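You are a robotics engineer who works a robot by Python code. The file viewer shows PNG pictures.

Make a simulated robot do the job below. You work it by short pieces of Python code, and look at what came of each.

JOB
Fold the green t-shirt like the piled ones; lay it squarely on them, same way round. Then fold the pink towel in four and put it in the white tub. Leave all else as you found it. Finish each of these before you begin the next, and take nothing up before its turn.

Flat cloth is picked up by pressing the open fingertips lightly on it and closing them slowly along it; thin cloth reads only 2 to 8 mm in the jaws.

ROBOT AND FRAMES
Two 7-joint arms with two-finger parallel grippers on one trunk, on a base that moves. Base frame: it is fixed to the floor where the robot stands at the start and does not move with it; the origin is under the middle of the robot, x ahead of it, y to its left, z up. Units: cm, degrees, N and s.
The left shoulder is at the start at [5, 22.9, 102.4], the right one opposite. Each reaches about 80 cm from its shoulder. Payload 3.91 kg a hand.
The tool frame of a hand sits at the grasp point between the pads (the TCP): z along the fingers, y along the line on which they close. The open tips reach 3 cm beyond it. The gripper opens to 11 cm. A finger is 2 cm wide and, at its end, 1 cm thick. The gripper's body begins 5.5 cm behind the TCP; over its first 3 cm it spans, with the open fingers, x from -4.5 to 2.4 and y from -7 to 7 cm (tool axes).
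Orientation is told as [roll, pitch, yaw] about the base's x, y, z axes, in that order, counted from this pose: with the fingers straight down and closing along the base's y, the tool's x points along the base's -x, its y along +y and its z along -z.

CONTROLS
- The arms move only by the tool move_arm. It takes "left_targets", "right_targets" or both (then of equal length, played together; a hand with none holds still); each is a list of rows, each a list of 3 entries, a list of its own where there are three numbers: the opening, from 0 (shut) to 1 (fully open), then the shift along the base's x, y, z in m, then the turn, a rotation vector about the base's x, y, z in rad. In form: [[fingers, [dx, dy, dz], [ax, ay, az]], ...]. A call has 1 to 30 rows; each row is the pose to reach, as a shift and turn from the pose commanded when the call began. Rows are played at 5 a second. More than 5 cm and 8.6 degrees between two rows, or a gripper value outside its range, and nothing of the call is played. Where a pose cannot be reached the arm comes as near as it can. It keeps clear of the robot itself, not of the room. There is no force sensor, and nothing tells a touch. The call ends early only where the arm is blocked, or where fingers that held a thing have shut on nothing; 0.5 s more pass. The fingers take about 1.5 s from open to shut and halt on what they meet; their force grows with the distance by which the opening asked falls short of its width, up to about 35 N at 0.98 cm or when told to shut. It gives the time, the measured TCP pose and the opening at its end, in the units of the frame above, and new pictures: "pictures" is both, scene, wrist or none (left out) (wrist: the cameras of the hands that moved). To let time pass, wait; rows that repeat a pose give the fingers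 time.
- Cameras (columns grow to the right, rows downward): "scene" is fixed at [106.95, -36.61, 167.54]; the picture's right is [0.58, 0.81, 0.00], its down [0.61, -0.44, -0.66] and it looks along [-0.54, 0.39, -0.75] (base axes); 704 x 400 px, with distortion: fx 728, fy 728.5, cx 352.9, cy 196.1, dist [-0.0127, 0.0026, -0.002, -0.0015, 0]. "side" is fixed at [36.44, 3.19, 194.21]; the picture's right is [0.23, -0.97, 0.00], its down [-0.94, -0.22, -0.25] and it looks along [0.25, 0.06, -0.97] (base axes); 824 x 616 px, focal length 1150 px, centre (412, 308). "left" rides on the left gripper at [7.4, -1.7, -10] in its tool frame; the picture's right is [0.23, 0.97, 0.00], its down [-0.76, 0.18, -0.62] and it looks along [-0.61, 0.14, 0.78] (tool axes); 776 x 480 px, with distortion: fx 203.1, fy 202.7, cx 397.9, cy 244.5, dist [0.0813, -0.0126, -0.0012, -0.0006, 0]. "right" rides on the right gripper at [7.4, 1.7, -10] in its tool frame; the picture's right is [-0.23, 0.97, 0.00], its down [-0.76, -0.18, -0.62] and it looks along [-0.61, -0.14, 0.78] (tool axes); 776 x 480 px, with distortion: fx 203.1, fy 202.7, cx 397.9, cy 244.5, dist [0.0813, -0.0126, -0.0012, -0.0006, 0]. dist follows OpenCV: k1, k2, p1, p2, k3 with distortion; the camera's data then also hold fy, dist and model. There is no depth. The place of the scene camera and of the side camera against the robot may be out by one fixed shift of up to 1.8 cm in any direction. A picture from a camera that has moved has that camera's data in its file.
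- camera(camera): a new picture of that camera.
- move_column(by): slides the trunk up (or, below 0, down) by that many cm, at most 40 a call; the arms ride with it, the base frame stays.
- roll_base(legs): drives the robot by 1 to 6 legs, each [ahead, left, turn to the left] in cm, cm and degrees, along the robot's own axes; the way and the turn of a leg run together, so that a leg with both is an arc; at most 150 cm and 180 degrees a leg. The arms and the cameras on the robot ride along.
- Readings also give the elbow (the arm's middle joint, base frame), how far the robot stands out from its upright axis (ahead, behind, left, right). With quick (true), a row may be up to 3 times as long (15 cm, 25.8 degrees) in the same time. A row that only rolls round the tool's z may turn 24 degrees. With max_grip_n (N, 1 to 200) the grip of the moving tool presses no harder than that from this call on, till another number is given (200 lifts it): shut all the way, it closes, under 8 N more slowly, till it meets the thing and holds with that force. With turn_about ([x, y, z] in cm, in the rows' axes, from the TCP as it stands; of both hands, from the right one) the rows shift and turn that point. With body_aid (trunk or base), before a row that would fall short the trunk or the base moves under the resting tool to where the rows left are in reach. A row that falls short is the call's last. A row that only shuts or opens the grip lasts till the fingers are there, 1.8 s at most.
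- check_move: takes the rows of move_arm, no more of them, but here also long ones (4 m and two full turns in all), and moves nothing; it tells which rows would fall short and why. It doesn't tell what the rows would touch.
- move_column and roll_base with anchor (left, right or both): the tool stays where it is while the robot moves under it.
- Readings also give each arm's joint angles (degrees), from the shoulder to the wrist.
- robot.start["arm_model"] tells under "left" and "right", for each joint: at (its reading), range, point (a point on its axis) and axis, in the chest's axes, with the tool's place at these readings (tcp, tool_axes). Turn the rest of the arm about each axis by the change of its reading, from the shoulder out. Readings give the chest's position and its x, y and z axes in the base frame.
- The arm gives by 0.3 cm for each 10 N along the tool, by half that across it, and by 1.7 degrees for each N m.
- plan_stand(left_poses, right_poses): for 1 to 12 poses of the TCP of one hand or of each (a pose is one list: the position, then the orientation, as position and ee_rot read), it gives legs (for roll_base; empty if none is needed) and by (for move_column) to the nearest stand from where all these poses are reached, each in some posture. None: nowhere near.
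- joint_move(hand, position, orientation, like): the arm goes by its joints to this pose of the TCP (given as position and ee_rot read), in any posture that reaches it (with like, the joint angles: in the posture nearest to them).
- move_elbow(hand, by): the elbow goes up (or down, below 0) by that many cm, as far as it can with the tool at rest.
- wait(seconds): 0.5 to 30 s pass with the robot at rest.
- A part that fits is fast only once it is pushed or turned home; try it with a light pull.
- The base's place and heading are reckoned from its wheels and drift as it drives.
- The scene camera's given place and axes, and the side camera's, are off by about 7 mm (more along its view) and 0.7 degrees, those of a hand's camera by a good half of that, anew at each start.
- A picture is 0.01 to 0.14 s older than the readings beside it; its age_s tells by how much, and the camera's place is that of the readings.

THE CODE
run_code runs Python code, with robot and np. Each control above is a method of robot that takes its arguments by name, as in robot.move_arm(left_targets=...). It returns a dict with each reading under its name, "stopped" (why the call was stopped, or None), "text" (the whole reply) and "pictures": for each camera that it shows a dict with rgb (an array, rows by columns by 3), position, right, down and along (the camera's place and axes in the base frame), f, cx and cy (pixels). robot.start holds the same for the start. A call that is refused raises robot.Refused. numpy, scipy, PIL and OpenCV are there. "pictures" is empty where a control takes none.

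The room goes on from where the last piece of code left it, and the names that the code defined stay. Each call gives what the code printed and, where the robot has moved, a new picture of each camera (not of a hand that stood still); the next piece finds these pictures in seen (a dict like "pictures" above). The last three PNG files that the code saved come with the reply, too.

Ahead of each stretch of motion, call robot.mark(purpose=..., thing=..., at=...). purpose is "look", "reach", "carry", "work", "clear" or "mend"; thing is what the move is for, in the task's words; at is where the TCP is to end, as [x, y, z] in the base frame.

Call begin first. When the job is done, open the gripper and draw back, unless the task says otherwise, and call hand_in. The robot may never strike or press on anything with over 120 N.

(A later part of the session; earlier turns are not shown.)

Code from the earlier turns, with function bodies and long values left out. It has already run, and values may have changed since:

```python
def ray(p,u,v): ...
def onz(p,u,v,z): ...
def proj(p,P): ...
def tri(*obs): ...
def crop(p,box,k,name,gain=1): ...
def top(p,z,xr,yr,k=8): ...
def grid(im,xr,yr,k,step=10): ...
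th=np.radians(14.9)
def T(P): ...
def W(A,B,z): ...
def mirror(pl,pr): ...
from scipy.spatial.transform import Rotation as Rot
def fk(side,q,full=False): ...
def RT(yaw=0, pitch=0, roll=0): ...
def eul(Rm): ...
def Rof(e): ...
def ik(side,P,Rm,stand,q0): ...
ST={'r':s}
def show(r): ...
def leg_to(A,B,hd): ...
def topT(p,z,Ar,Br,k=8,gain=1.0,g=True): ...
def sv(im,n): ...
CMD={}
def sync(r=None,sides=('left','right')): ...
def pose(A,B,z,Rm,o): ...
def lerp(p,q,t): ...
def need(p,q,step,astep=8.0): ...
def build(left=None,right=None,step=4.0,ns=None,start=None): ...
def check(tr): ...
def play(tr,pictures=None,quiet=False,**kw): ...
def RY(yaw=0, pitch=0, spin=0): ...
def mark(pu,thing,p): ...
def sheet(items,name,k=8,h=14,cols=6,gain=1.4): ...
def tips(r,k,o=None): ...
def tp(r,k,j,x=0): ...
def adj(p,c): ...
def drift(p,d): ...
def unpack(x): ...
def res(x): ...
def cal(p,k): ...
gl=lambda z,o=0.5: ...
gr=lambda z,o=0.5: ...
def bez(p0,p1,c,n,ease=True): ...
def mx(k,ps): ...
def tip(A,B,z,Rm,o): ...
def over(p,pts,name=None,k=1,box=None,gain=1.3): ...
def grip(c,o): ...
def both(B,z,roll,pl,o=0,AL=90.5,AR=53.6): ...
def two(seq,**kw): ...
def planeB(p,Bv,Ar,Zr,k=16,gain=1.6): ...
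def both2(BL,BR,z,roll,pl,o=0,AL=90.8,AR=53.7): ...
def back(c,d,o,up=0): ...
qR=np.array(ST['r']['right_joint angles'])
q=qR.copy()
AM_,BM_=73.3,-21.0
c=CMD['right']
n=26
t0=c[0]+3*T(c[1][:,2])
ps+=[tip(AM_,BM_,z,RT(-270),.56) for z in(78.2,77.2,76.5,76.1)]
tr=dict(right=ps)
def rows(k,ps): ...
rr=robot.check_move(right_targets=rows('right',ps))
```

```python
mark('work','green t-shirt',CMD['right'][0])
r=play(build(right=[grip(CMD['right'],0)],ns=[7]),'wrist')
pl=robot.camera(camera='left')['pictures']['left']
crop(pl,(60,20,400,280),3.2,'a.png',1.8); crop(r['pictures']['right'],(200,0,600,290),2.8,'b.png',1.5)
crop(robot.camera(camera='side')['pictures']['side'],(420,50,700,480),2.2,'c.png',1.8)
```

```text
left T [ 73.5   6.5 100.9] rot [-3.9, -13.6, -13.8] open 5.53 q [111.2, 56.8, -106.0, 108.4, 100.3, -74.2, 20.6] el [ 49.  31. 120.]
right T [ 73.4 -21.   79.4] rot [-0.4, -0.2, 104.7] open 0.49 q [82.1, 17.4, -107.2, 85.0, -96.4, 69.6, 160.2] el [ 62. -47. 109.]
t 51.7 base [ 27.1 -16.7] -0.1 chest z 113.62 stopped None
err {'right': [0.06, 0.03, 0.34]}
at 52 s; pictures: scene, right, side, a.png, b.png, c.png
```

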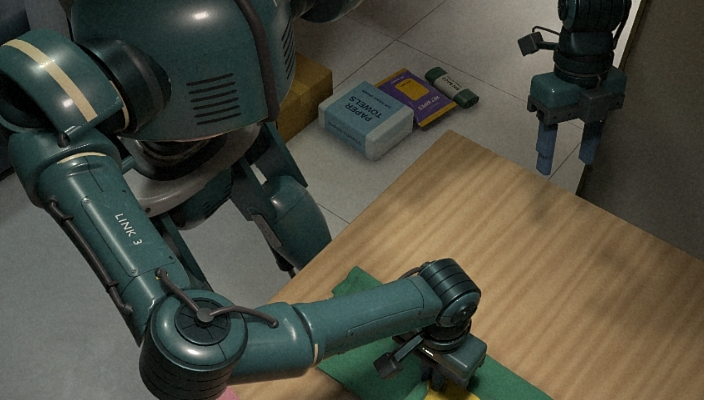

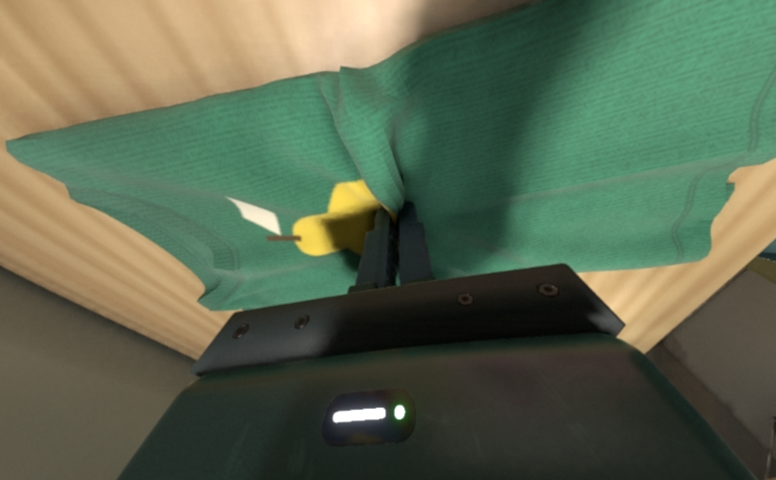

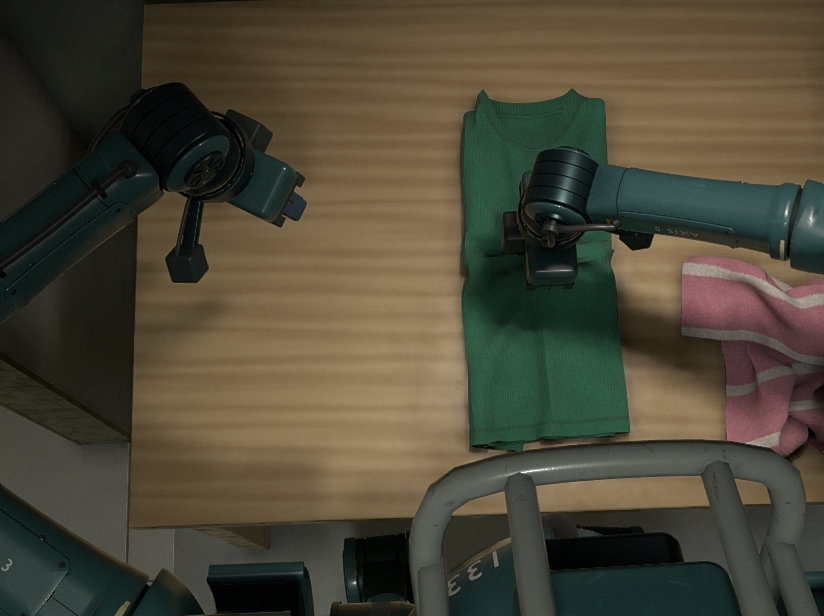

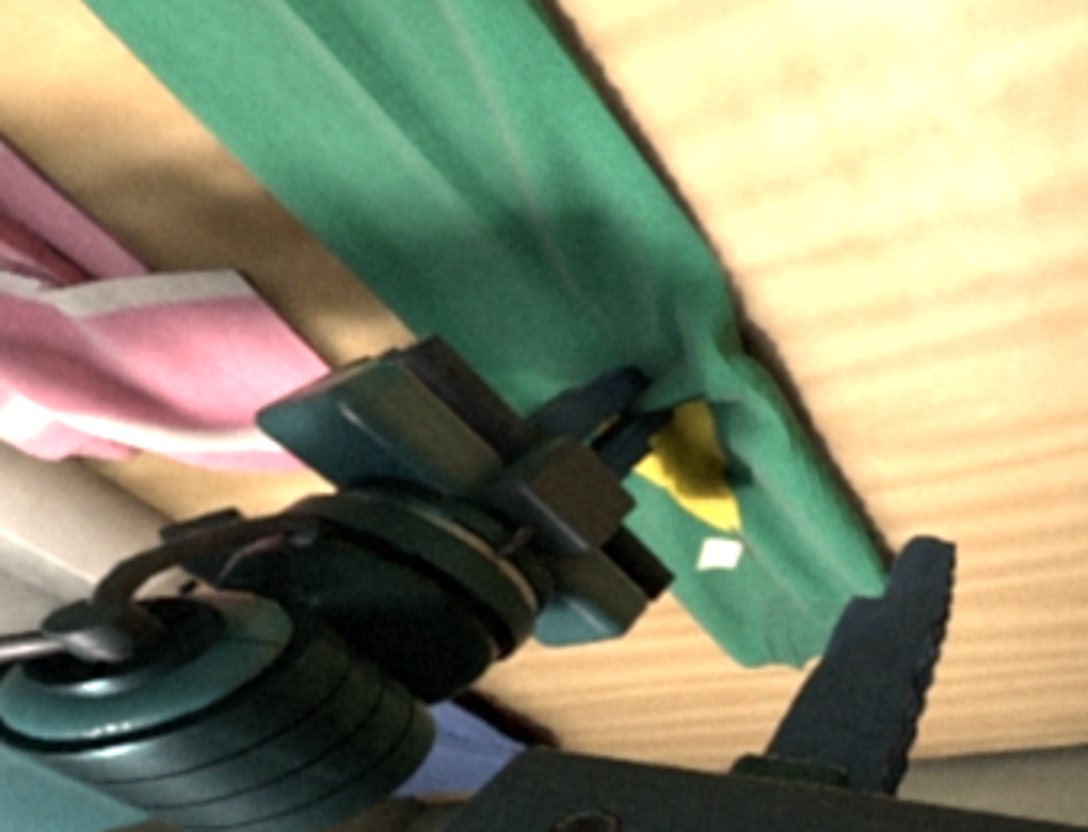

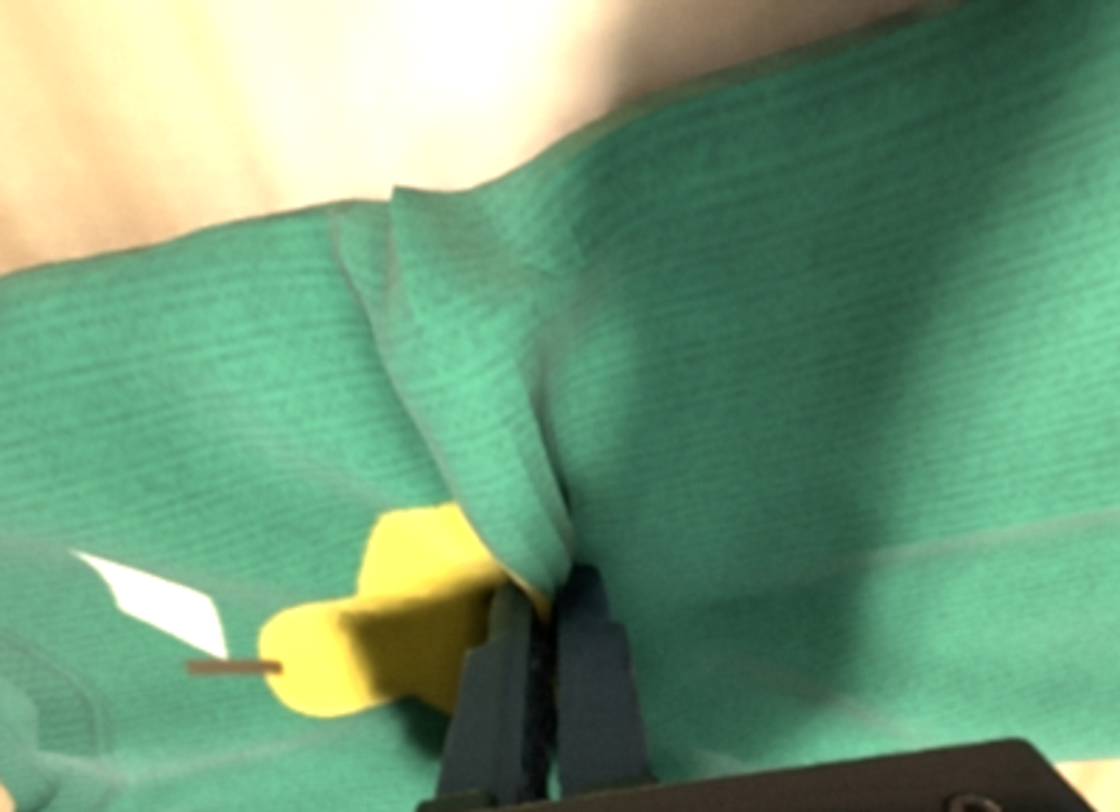

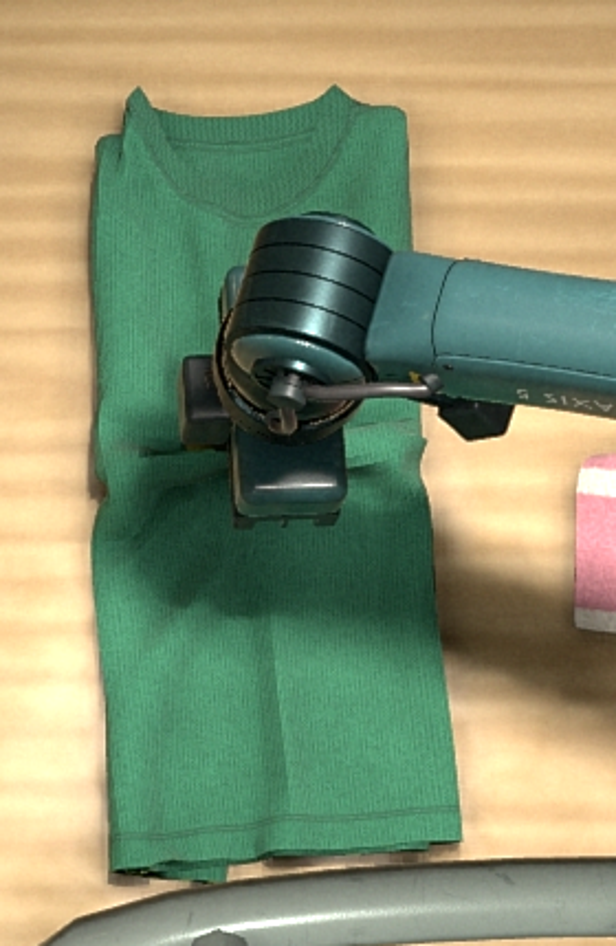

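```python
def segd(p1,q1,p2,q2):
    t=np.linspace(0,1,15)[:,None]; a=p1+(q1-p1)*t; b=p2+(q2-p2)*t
    return np.linalg.norm(a[:,None]-b[None],axis=2).min()
def armpts(side,q,stand):
    A,B,hd,zc=stand; Rc=Rot.from_euler('z',th+np.radians(hd)).as_matrix(); c=W(A,B,zc)
    t,Rt,pts=fk(side,q,True); f=lambda x:T(Rc@x+c)
    return dict(sh=f(pts[1]),el=f(pts[3]),wr=f(pts[5]),tcp=f(t),cam=f(t+Rt@np.array([7.4,1.7 if side=='right' else -1.7,-10])),box=f(t+Rt@np.array([-3,0,-7.5])))
def HR(yaw,p,r,spin): # bundle frame turned by yaw; p: wrists toward the near end of the fold line; r<0: wrists toward the print side
    return Rot.from_euler('z',yaw,degrees=True).as_matrix()@RT(spin,p,r)
def hold(A,B,z,yaw,pL,rL,pR,rR,o=0,half=6.1,dz=0):
    u=np.array([np.cos(np.radians(yaw)),np.sin(np.radians(yaw))])
    return tip(A-half*u[0],B-half*u[1],z+dz,HR(yaw,pL,rL,0),o),tip(A+half*u[0],B+half*u[1],z,HR(yaw,pR,rR,180),o)
qL=np.array(ST['r']['left_joint angles']);qR=np.array(ST['r']['right_joint angles'])
here=(27.1,-16.7,0,113.5)
for stand,par in [((34,-42,-10,113.5),(24,-32,20,-8)),((34,-43,-12,108),(22,-28,20,-5)),((33,-43,-18,108),(24,-28,24,-5))]:
    print(stand,par); a,b=qL.copy(),qR.copy()
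    for st,h in [(here,hold(73.3,-21,76.2,-90,18,0,12,0)),(here,hold(73.3,-21,102,-90,18,0,12,0)),(here,hold(80,-25,102,-30,22,-10,18,0)),(stand,hold(92.1,-56,101,0,*par)),(stand,hold(92.1,-66,91,0,*par)),(stand,hold(92.1,-76.5,81,0,*par))]:
        a,e1,_=ik('left',W(*h[0][0]),h[0][1],st,a); b,e2,_=ik('right',W(*h[1][0]),h[1][1],st,b)
        l,rr=armpts('left',a,st),armpts('right',b,st)
        print('  ',round(e1,1),round(e2,1),a.round(0),b.round(0),'elR',rr['el'].round(0),'fore-hand',round(segd(rr['el'],rr['wr'],l['wr'],l['tcp']),1),'fore-fore',round(segd(rr['el'],rr['wr'],l['el'],l['wr']),1),'box',round(np.linalg.norm(l['box']-rr['box']),1),'camL',l['cam'].round(0))
```

```text
(34, -42, -10, 113.5) (24, -32, 20, -8)
   0.0 0.0 [  82.   23. -109.   88.   91.  -51.  -27.] [  85.   18. -112.   86.  -98.   77.  161.] elR [ 62. -47. 110.] fore-hand 13.9 fore-fore 14.4 box 7.6 camL [72. -4. 86.]
   0.0 0.0 [106.  27. -94.  94. 111. -76. -24.] [109.  22. -97.  91. -77. 101. 157.] elR [ 60. -49. 123.] fore-hand 13.9 fore-fore 14.4 box 7.6 camL [ 72.  -4. 112.]
   0.0 0.0 [110.  18. -99.  97.  99. -64.  51.] [ 108.   20. -100.   76.  -91.   89.   85.] elR [ 61. -48. 122.] fore-hand 13.2 fore-fore 14.1 box 7.7 camL [ 65. -16. 111.]
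   0.0 0.0 [103.  22. -98.  99.  75. -55. 102.] [ 103.    0. -100.   47.  -92.   80.   35.] elR [ 65. -69. 120.] fore-hand 12.7 fore-fore 14.1 box 8.6 camL [ 74. -53. 109.]
   0.0 0.0 [  92.    3. -103.   80.   64.  -49.  108.] [  94.   14. -104.   56.  -97.   69.   33.] elR [ 64. -76. 115.] fore-hand 13.0 fore-fore 13.8 box 8.6 camL [ 74. -63.  99.]
   0.7 0.0 [ 70. -20. -90.  43.  50. -45.  91.] [  84.   21. -105.   47.  -97.   57.   21.] elR [ 62. -80. 110.] fore-hand 12.7 fore-fore 12.9 box 9.1 camL [ 74. -73.  89.]
(34, -43, -12, 108) (22, -28, 20, -5)
   0.0 0.0 [  82.   23. -109.   88.   91.  -51.  -27.] [  85.   18. -112.   86.  -98.   77.  161.] elR [ 62. -47. 110.] fore-hand 13.9 fore-fore 14.4 box 7.6 camL [72. -4. 86.]
   0.0 0.0 [106.  27. -94.  94. 111. -76. -24.] [109.  22. -97.  91. -77. 101. 157.] elR [ 60. -49. 123.] fore-hand 13.9 fore-fore 14.4 box 7.6 camL [ 72.  -4. 112.]
   0.0 0.0 [110.  18. -99.  97.  99. -64.  51.] [ 108.   20. -100.   76.  -91.   89.   85.] elR [ 61. -48. 122.] fore-hand 13.2 fore-fore 14.1 box 7.7 camL [ 65. -16. 111.]
   0.0 0.0 [114.  24. -99.  97.  90. -60.  95.] [106.  -7. -96.  35. -89.  84.  28.] elR [ 64. -67. 116.] fore-hand 11.1 fore-fore 12.7 box 8.2 camL [ 74. -53. 110.]
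   0.0 0.0 [ 103.    5. -105.   82.   79.  -52.  102.] [  98.   11. -100.   51.  -93.   73.   29.] elR [ 63. -77. 112.] fore-hand 11.8 fore-fore 12.7 box 8.2 camL [ 74. -63. 100.]
   0.0 0.0 [  88.  -18. -108.   48.   78.  -46.   94.] [  88.   19. -101.   47.  -94.   62.   18.] elR [ 62. -81. 107.] fore-hand 11.0 fore-fore 11.2 box 8.2 camL [ 74. -74.  90.]
(33, -43, -18, 108) (24, -28, 24, -5)
   0.0 0.0 [  82.   23. -109.   88.   91.  -51.  -27.] [  85.   18. -112.   86.  -98.   77.  161.] elR [ 62. -47. 110.] fore-hand 13.9 fore-fore 14.4 box 7.6 camL [72. -4. 86.]
   0.0 0.0 [106.  27. -94.  94. 111. -76. -24.] [109.  22. -97.  91. -77. 101. 157.] elR [ 60. -49. 123.] fore-hand 13.9 fore-fore 14.4 box 7.6 camL [ 72.  -4. 112.]
   0.0 0.0 [110.  18. -99.  97.  99. -64.  51.] [ 108.   20. -100.   76.  -91.   89.   85.] elR [ 61. -48. 122.] fore-hand 13.2 fore-fore 14.1 box 7.7 camL [ 65. -16. 111.]
   0.0 0.3 [ 114.   32. -100.  102.   85.  -62.   99.] [104. -20. -91.  18. -93.  80.  20.] elR [ 61. -63. 115.] fore-hand 9.4 fore-fore 11.0 box 7.9 camL [ 74. -53. 110.]
   0.0 0.0 [ 102.   13. -105.   88.   73.  -55.  108.] [ 95.  -0. -95.  40. -97.  70.  24.] elR [ 61. -74. 110.] fore-hand 10.5 fore-fore 11.4 box 8.1 camL [ 74. -63. 100.]
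   0.0 0.0 [  89.   -9. -108.   57.   70.  -47.  104.] [ 85.   7. -95.  33. -97.  59.  11.] elR [ 60. -77. 105.] fore-hand 9.4 fore-fore 9.5 box 8.1 camL [ 74. -74.  90.]
at 52 s; pictures: none, as the robot has not moved
```

```python
mark('mend','green t-shirt',(73.3,-27,82))
c=CMD['right']
h=hold(73.3,-21,80,-90,18,0,12,0,o=.56)
t1=build(right=[grip(c,.55)],ns=[4])
r=play(t1,quiet=True)
c=CMD['right']
pl=bez(CMD['left'],h[0],(73.5,-6,96),11)
pr=build(right=[(c[0]+[0,0,1.0],c[1],.56),(c[0]+[0,-1,3.5],c[1],.56),h[1],h[1]],ns=[1,2,4,4])['right']
pr=build(right=[(c[0]+[0,0,1.0],c[1],.56),(c[0]+[0,-1,3.5],c[1],.56),h[1]],ns=[1,3,7])['right']
tr=dict(left=pl,right=pr); print(mx('left',pl),mx('right',pr))
h2=hold(73.3,-21,76.4,-90,18,0,12,0,o=.56)
check(dict(left=pl+[h2[0]],right=pr+[h2[1]]))
```

```text
(np.float64(3.1), np.float64(6.9)) (np.float64(1.0), np.float64(1.7))
12 rows; every row is in reach
at 54 s; pictures: scene, right, side
```

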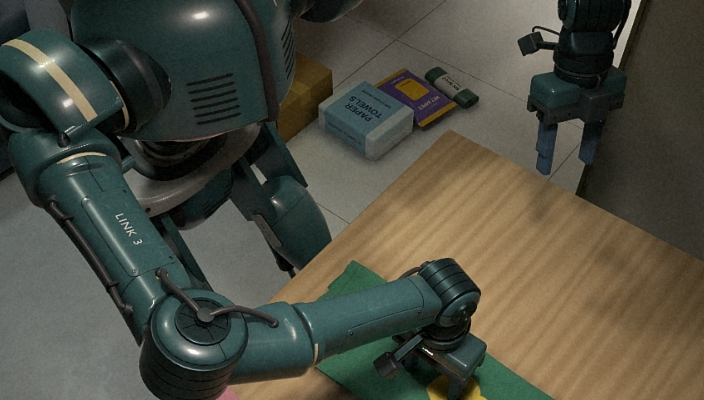

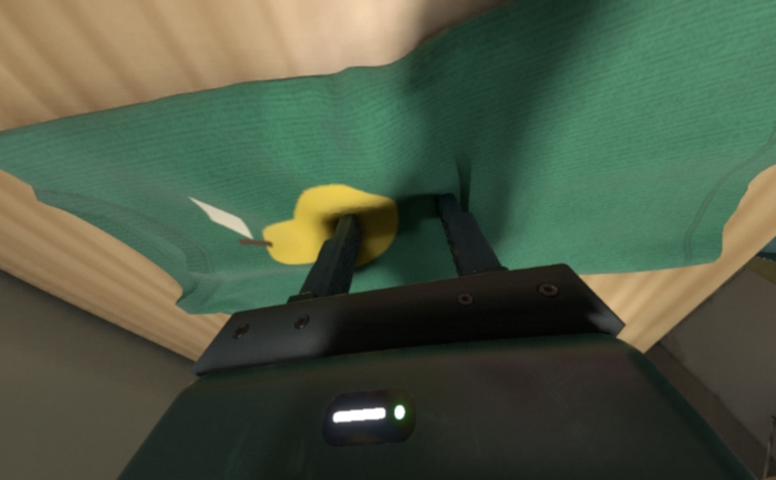

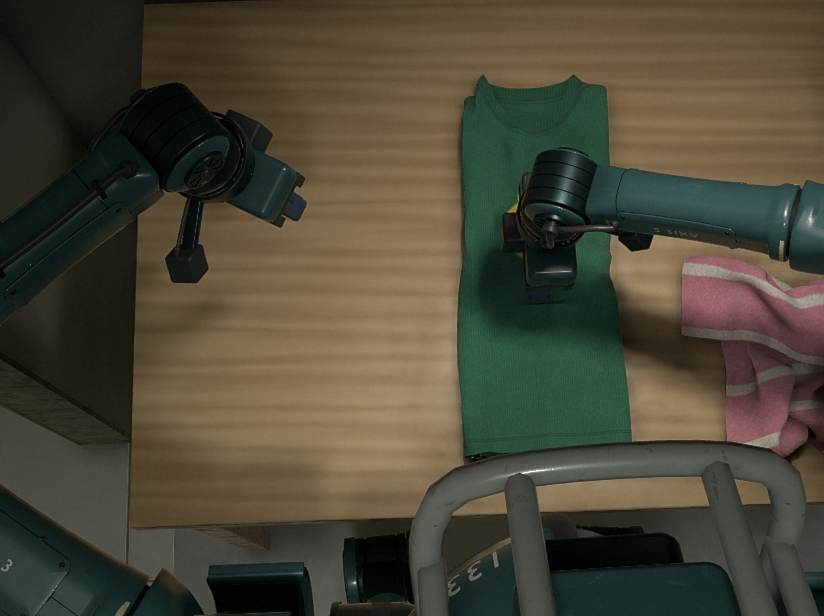

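```python
sdc=cal(seen['side'],'side')
for u,v in[(464,240),(462,265),(458,300),(610,240),(610,265),(617,300),(482,75),(574,74),(466,456),(607,87),(466,99)]: print(T(onz(sdc,u,v,77.3)).round(1))
mark('reach','green t-shirt',h2[1][0])
r=play(tr,'wrist')
over(cal(r['pictures']['left'],'left'),[(73.3+a,-14.9,76.8) for a in(-3.1,0,3.1)],'a.png',1.5,(0,0,776,340))
over(cal(r['pictures']['right'],'right'),[(73.3+a,-27.1,76.8) for a in(-3.1,0,3.1)],'b.png',1.5,(0,0,776,340))
```

```text
[ 75.7 -13.   77.3]
[ 72.8 -12.7  77.3]
[ 68.9 -12.   77.3]
[ 75.1 -28.9  77.3]
[ 72.3 -28.6  77.3]
[ 68.3 -29.1  77.3]
[ 95.2 -16.   77.3]
[ 94.9 -26.4  77.3]
[ 52.2 -12.1  77.3]
[ 93.2 -30.   77.3]
[ 92.3 -14.   77.3]
left T [ 73.3 -14.   82.8] rot [0.1, -18.0, -75.1] open 6.12 q [85.8, 24.2, -106.7, 91.0, 93.7, -55.1, -25.6] el [ 61.  17. 111.]
right T [ 73.4 -26.5  83. ] rot [-0.2, 11.8, 104.8] open 6.23 q [89.9, 20.1, -111.2, 89.6, -94.2, 79.8, 160.9] el [ 62. -48. 112.]
t 56.4 base [ 27.1 -16.7] -0.1 chest z 113.16 stopped None
err {'left': [0.03, -0.05, -0.04], 'right': [0.06, -0.05, 0.02]}
at 56 s; pictures: scene, right, left, side, a.png, b.png
```

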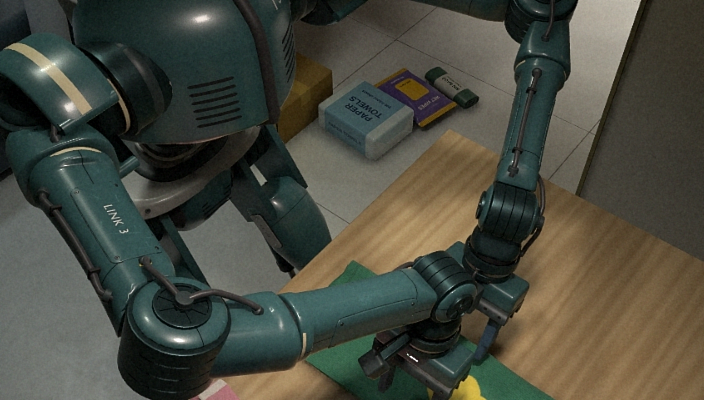

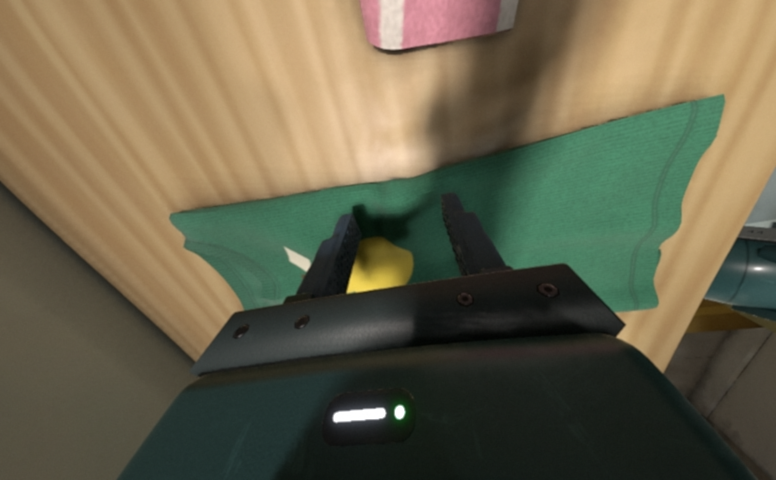

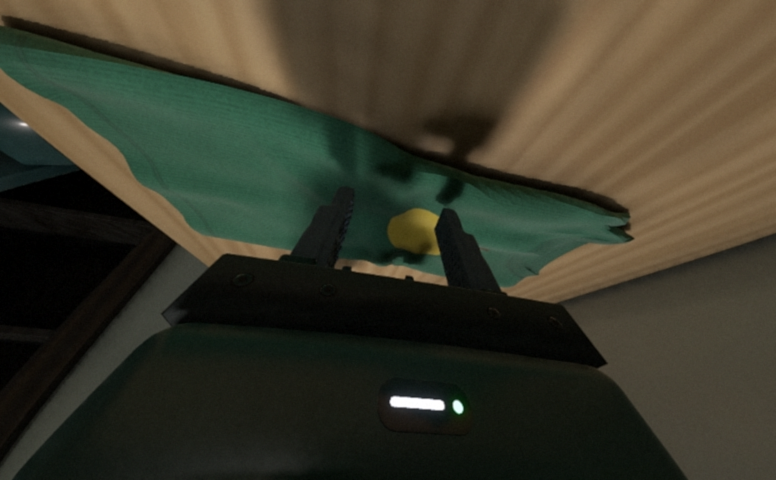

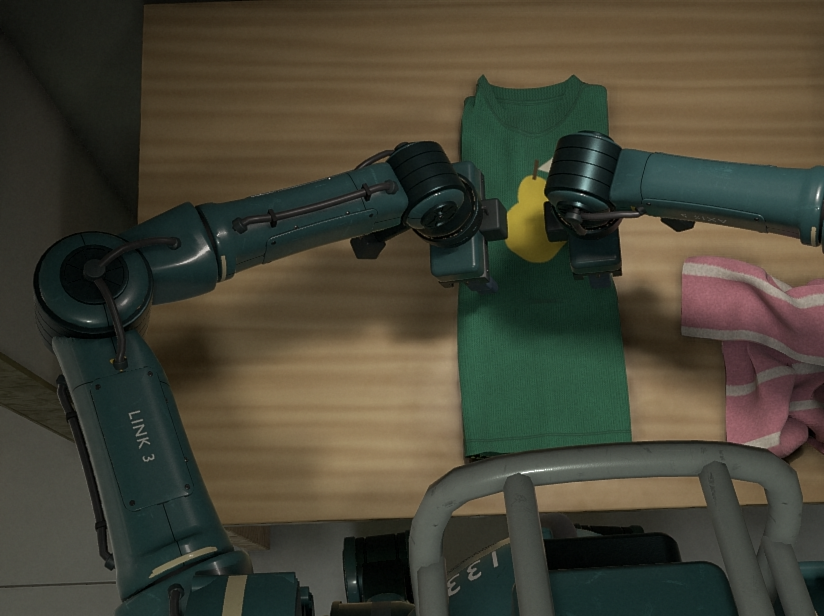

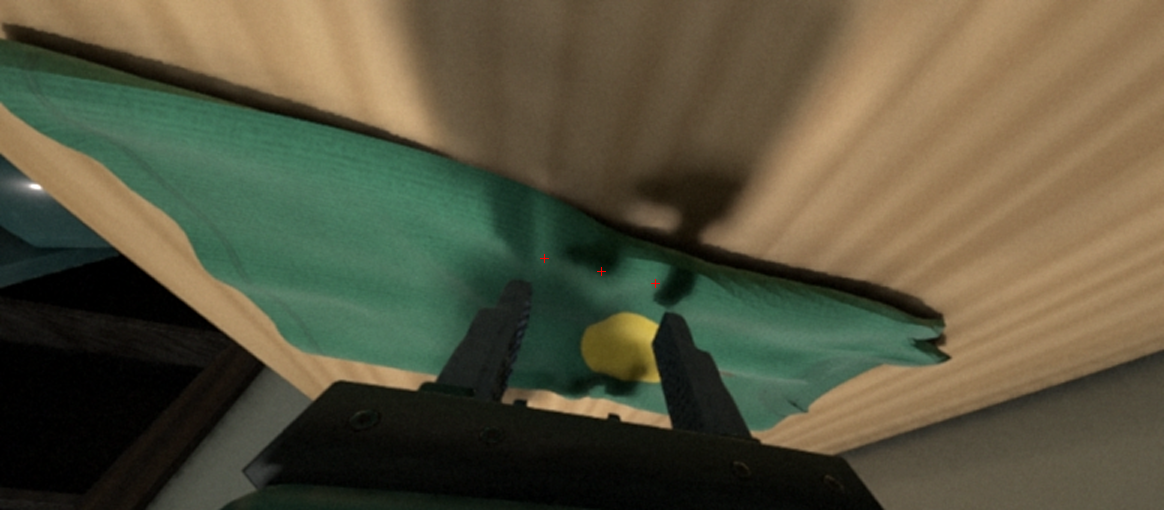

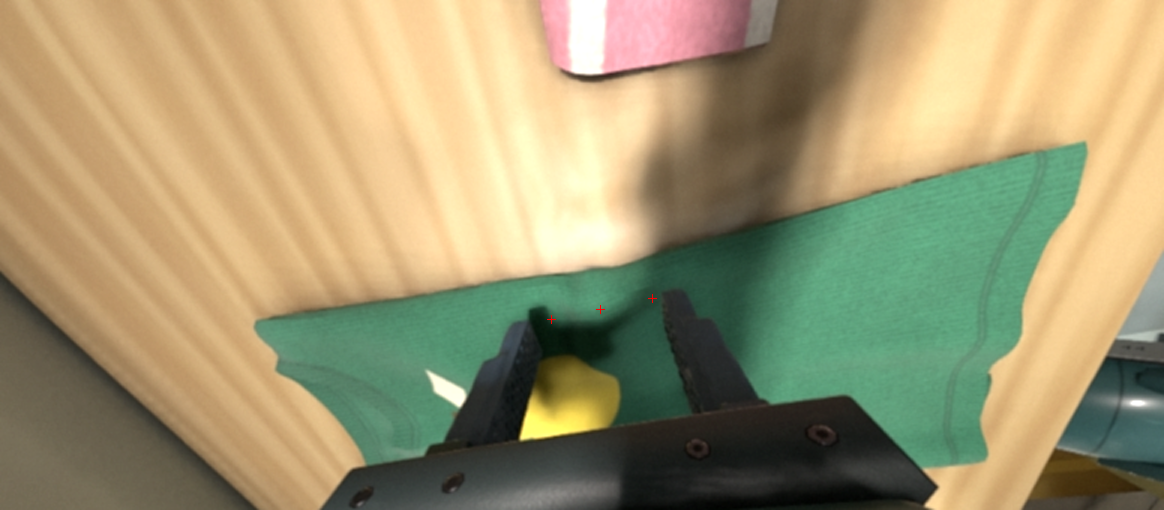

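```python
h2=hold(73.3,-20.95,76.35,-90,18,0,12,0,o=.56,half=5.85,dz=0.15)
r=play(two([h2],ns=[5]))
```

```text
left T [ 73.4 -14.2  79.7] rot [0.3, -18.0, -75.1] open 6.12 q [82.6, 22.5, -108.6, 87.7, 91.9, -51.9, -26.7] el [ 61.  17. 109.]
right T [ 73.3 -26.2  79.6] rot [-0.4, 11.9, 104.7] open 6.19 q [86.0, 18.1, -112.8, 86.2, -97.0, 76.9, 161.1] el [ 62. -47. 111.]
t 58.2 base [ 27.1 -16.7] -0.1 chest z 113.39 stopped None
err {'left': [0.06, -0.01, 0.37], 'right': [0.04, -0.03, 0.32]}
at 58 s; pictures: scene, right, left, side
```

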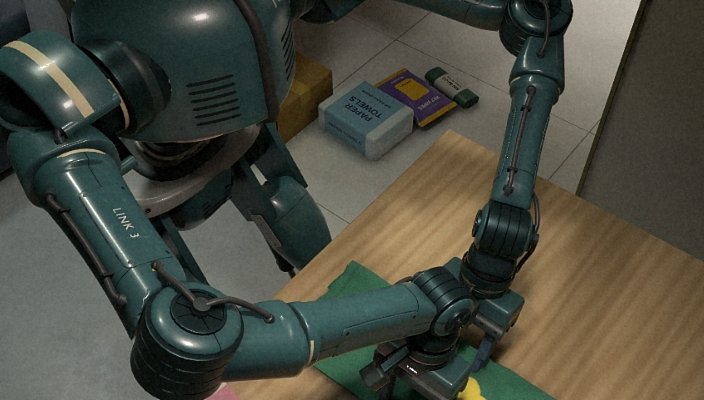

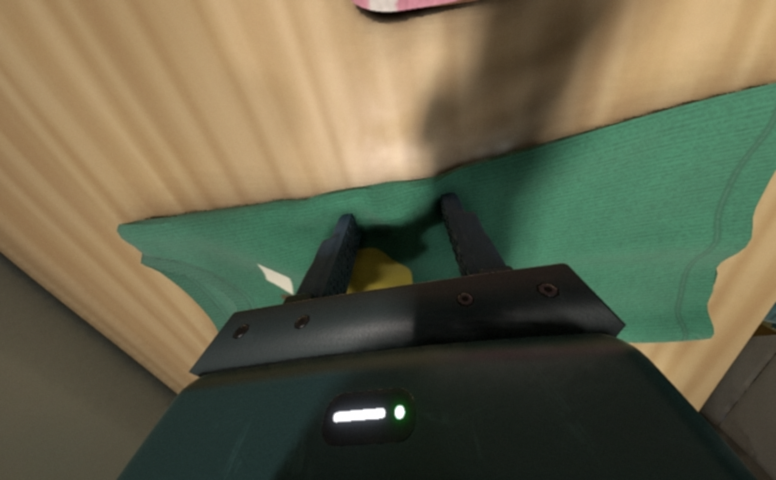

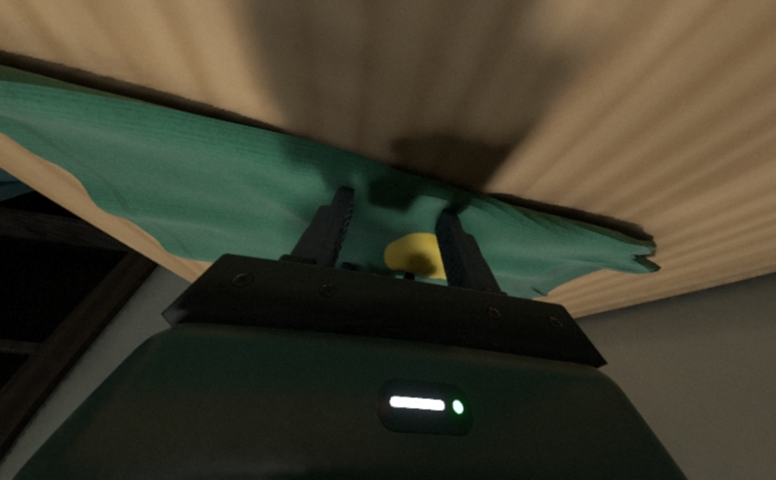

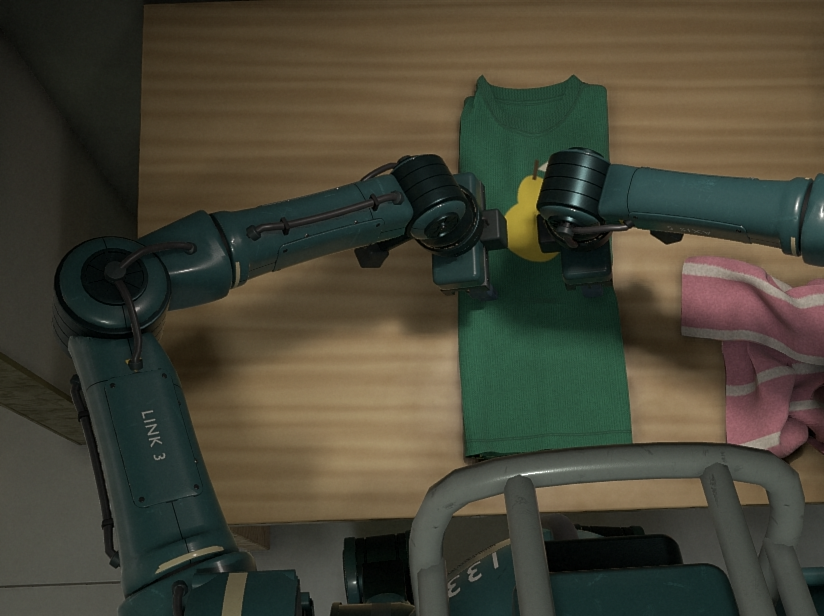

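```python
mark('work','green t-shirt',CMD['right'][0])
r=play(build(left=[grip(CMD['left'],0)],right=[grip(CMD['right'],0)],ns=[7]),'wrist')
crop(r['pictures']['left'],(200,70,600,290),2.8,'a.png',2.2); crop(r['pictures']['right'],(200,70,600,290),2.8,'b.png',1.6)
```

```text
left T [ 73.4 -14.2  79.7] rot [0.0, -18.3, -75.2] open 0.77 q [82.3, 22.6, -108.3, 87.6, 92.3, -52.0, -27.3] el [ 61.  17. 109.]
right T [ 73.3 -26.1  79.6] rot [-0.3, 11.7, 104.9] open 0.7 q [86.0, 18.1, -112.7, 86.3, -97.0, 76.9, 161.0] el [ 62. -47. 111.]
t 61.7 base [ 27.1 -16.7] -0.1 chest z 113.38 stopped None
err {'left': [0.05, -0.04, 0.38], 'right': [0.0, 0.07, 0.34]}
at 62 s; pictures: scene, right, left, side, a.png, b.png
```

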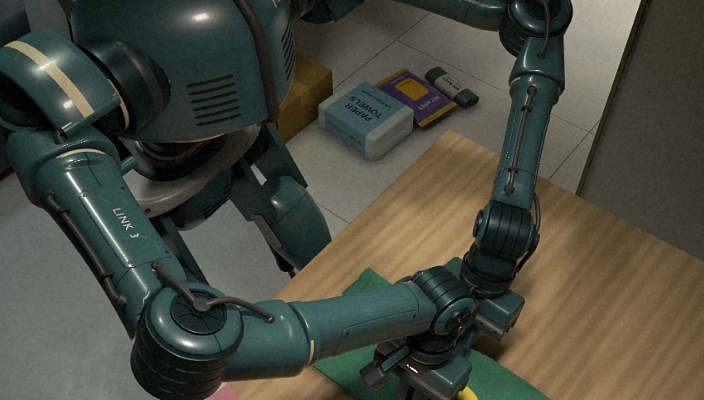

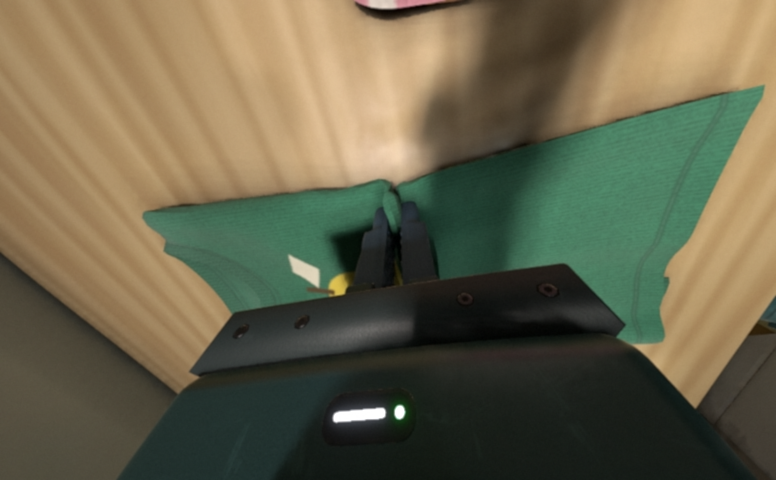

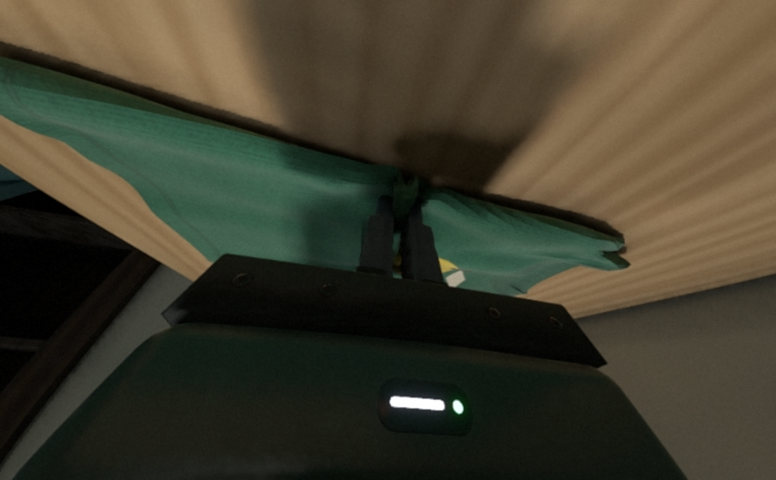

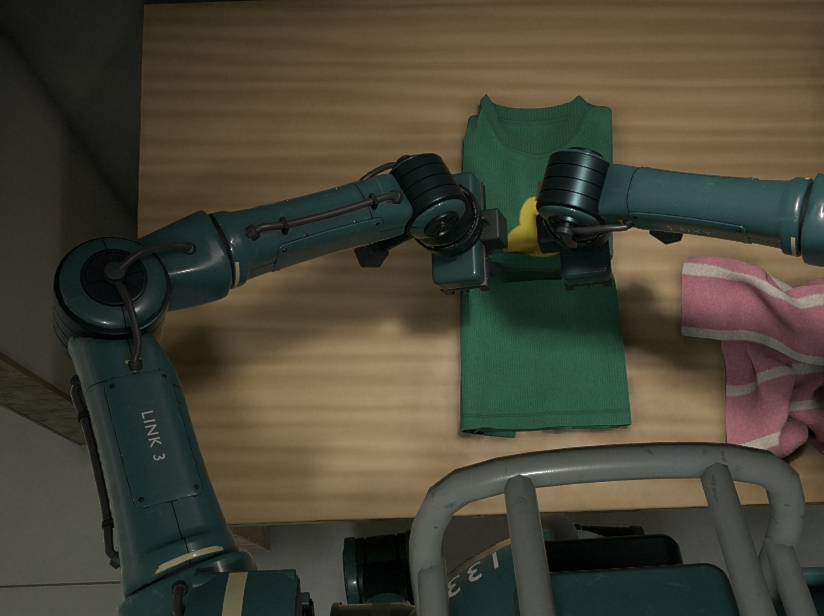

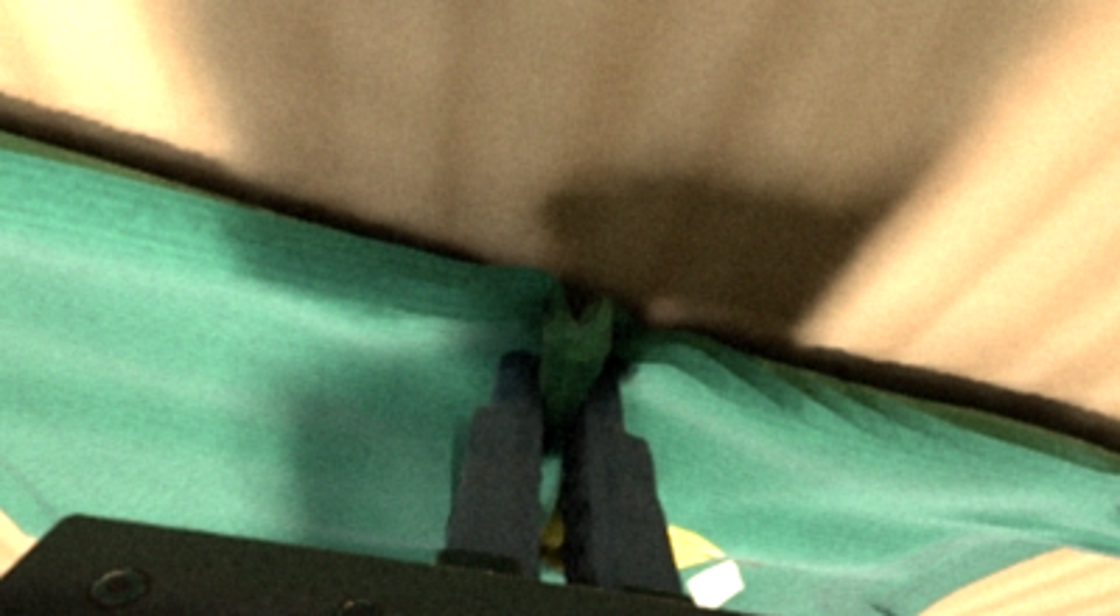

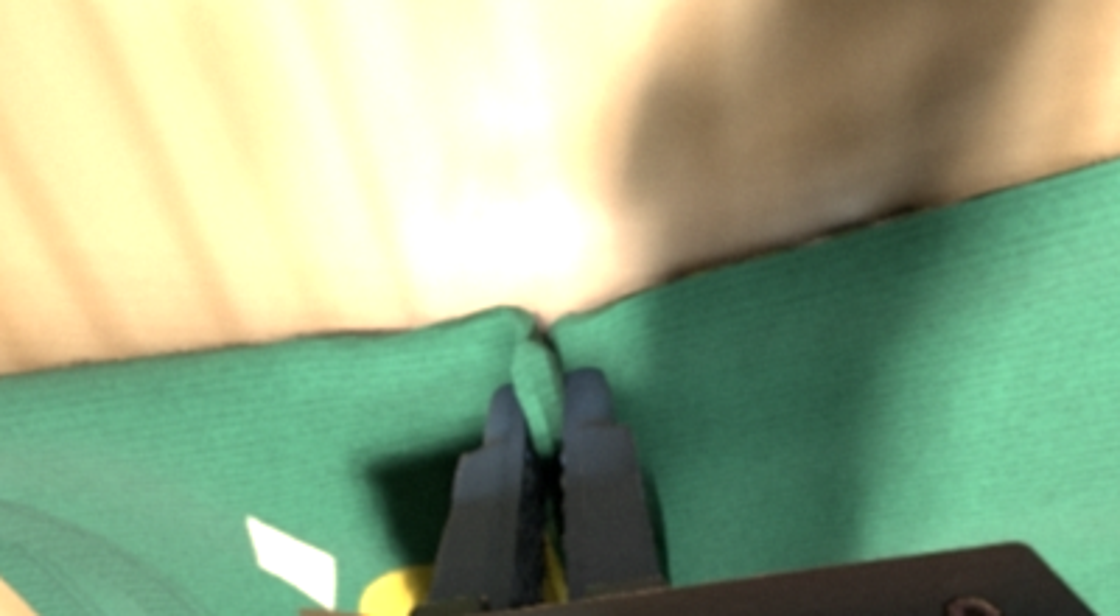

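```python
HF=5.85
r=play(two([hold(73.3,-20.95,79,-90,18,0,12,0,half=HF,dz=.15),hold(73.3,-20.95,102.5,-90,18,0,12,0,half=HF+0.1,dz=.15)],step=[1.3,2.2]),'wrist')
crop(r['pictures']['left'],(200,0,600,290),2.8,'a.png',2.0); crop(r['pictures']['right'],(200,0,600,290),2.8,'b.png',1.5)
```

```text
left T [ 73.3 -14.1 105.5] rot [-0.2, -18.3, -75.1] open 0.73 q [106.2, 26.2, -93.3, 92.2, 112.4, -76.7, -24.8] el [ 59.  18. 121.]
right T [ 73.3 -26.3 105.4] rot [-0.1, 12.0, 104.8] open 0.7 q [111.7, 21.9, -99.9, 90.1, -74.9, 99.5, 156.0] el [ 59. -49. 124.]
t 65.1 base [ 27.1 -16.7] -0.1 chest z 113.48 stopped None
err {'left': [0.04, -0.01, 0.03], 'right': [0.02, -0.01, 0.01]}
at 66 s; pictures: scene, right, left, side, a.png, b.png
```

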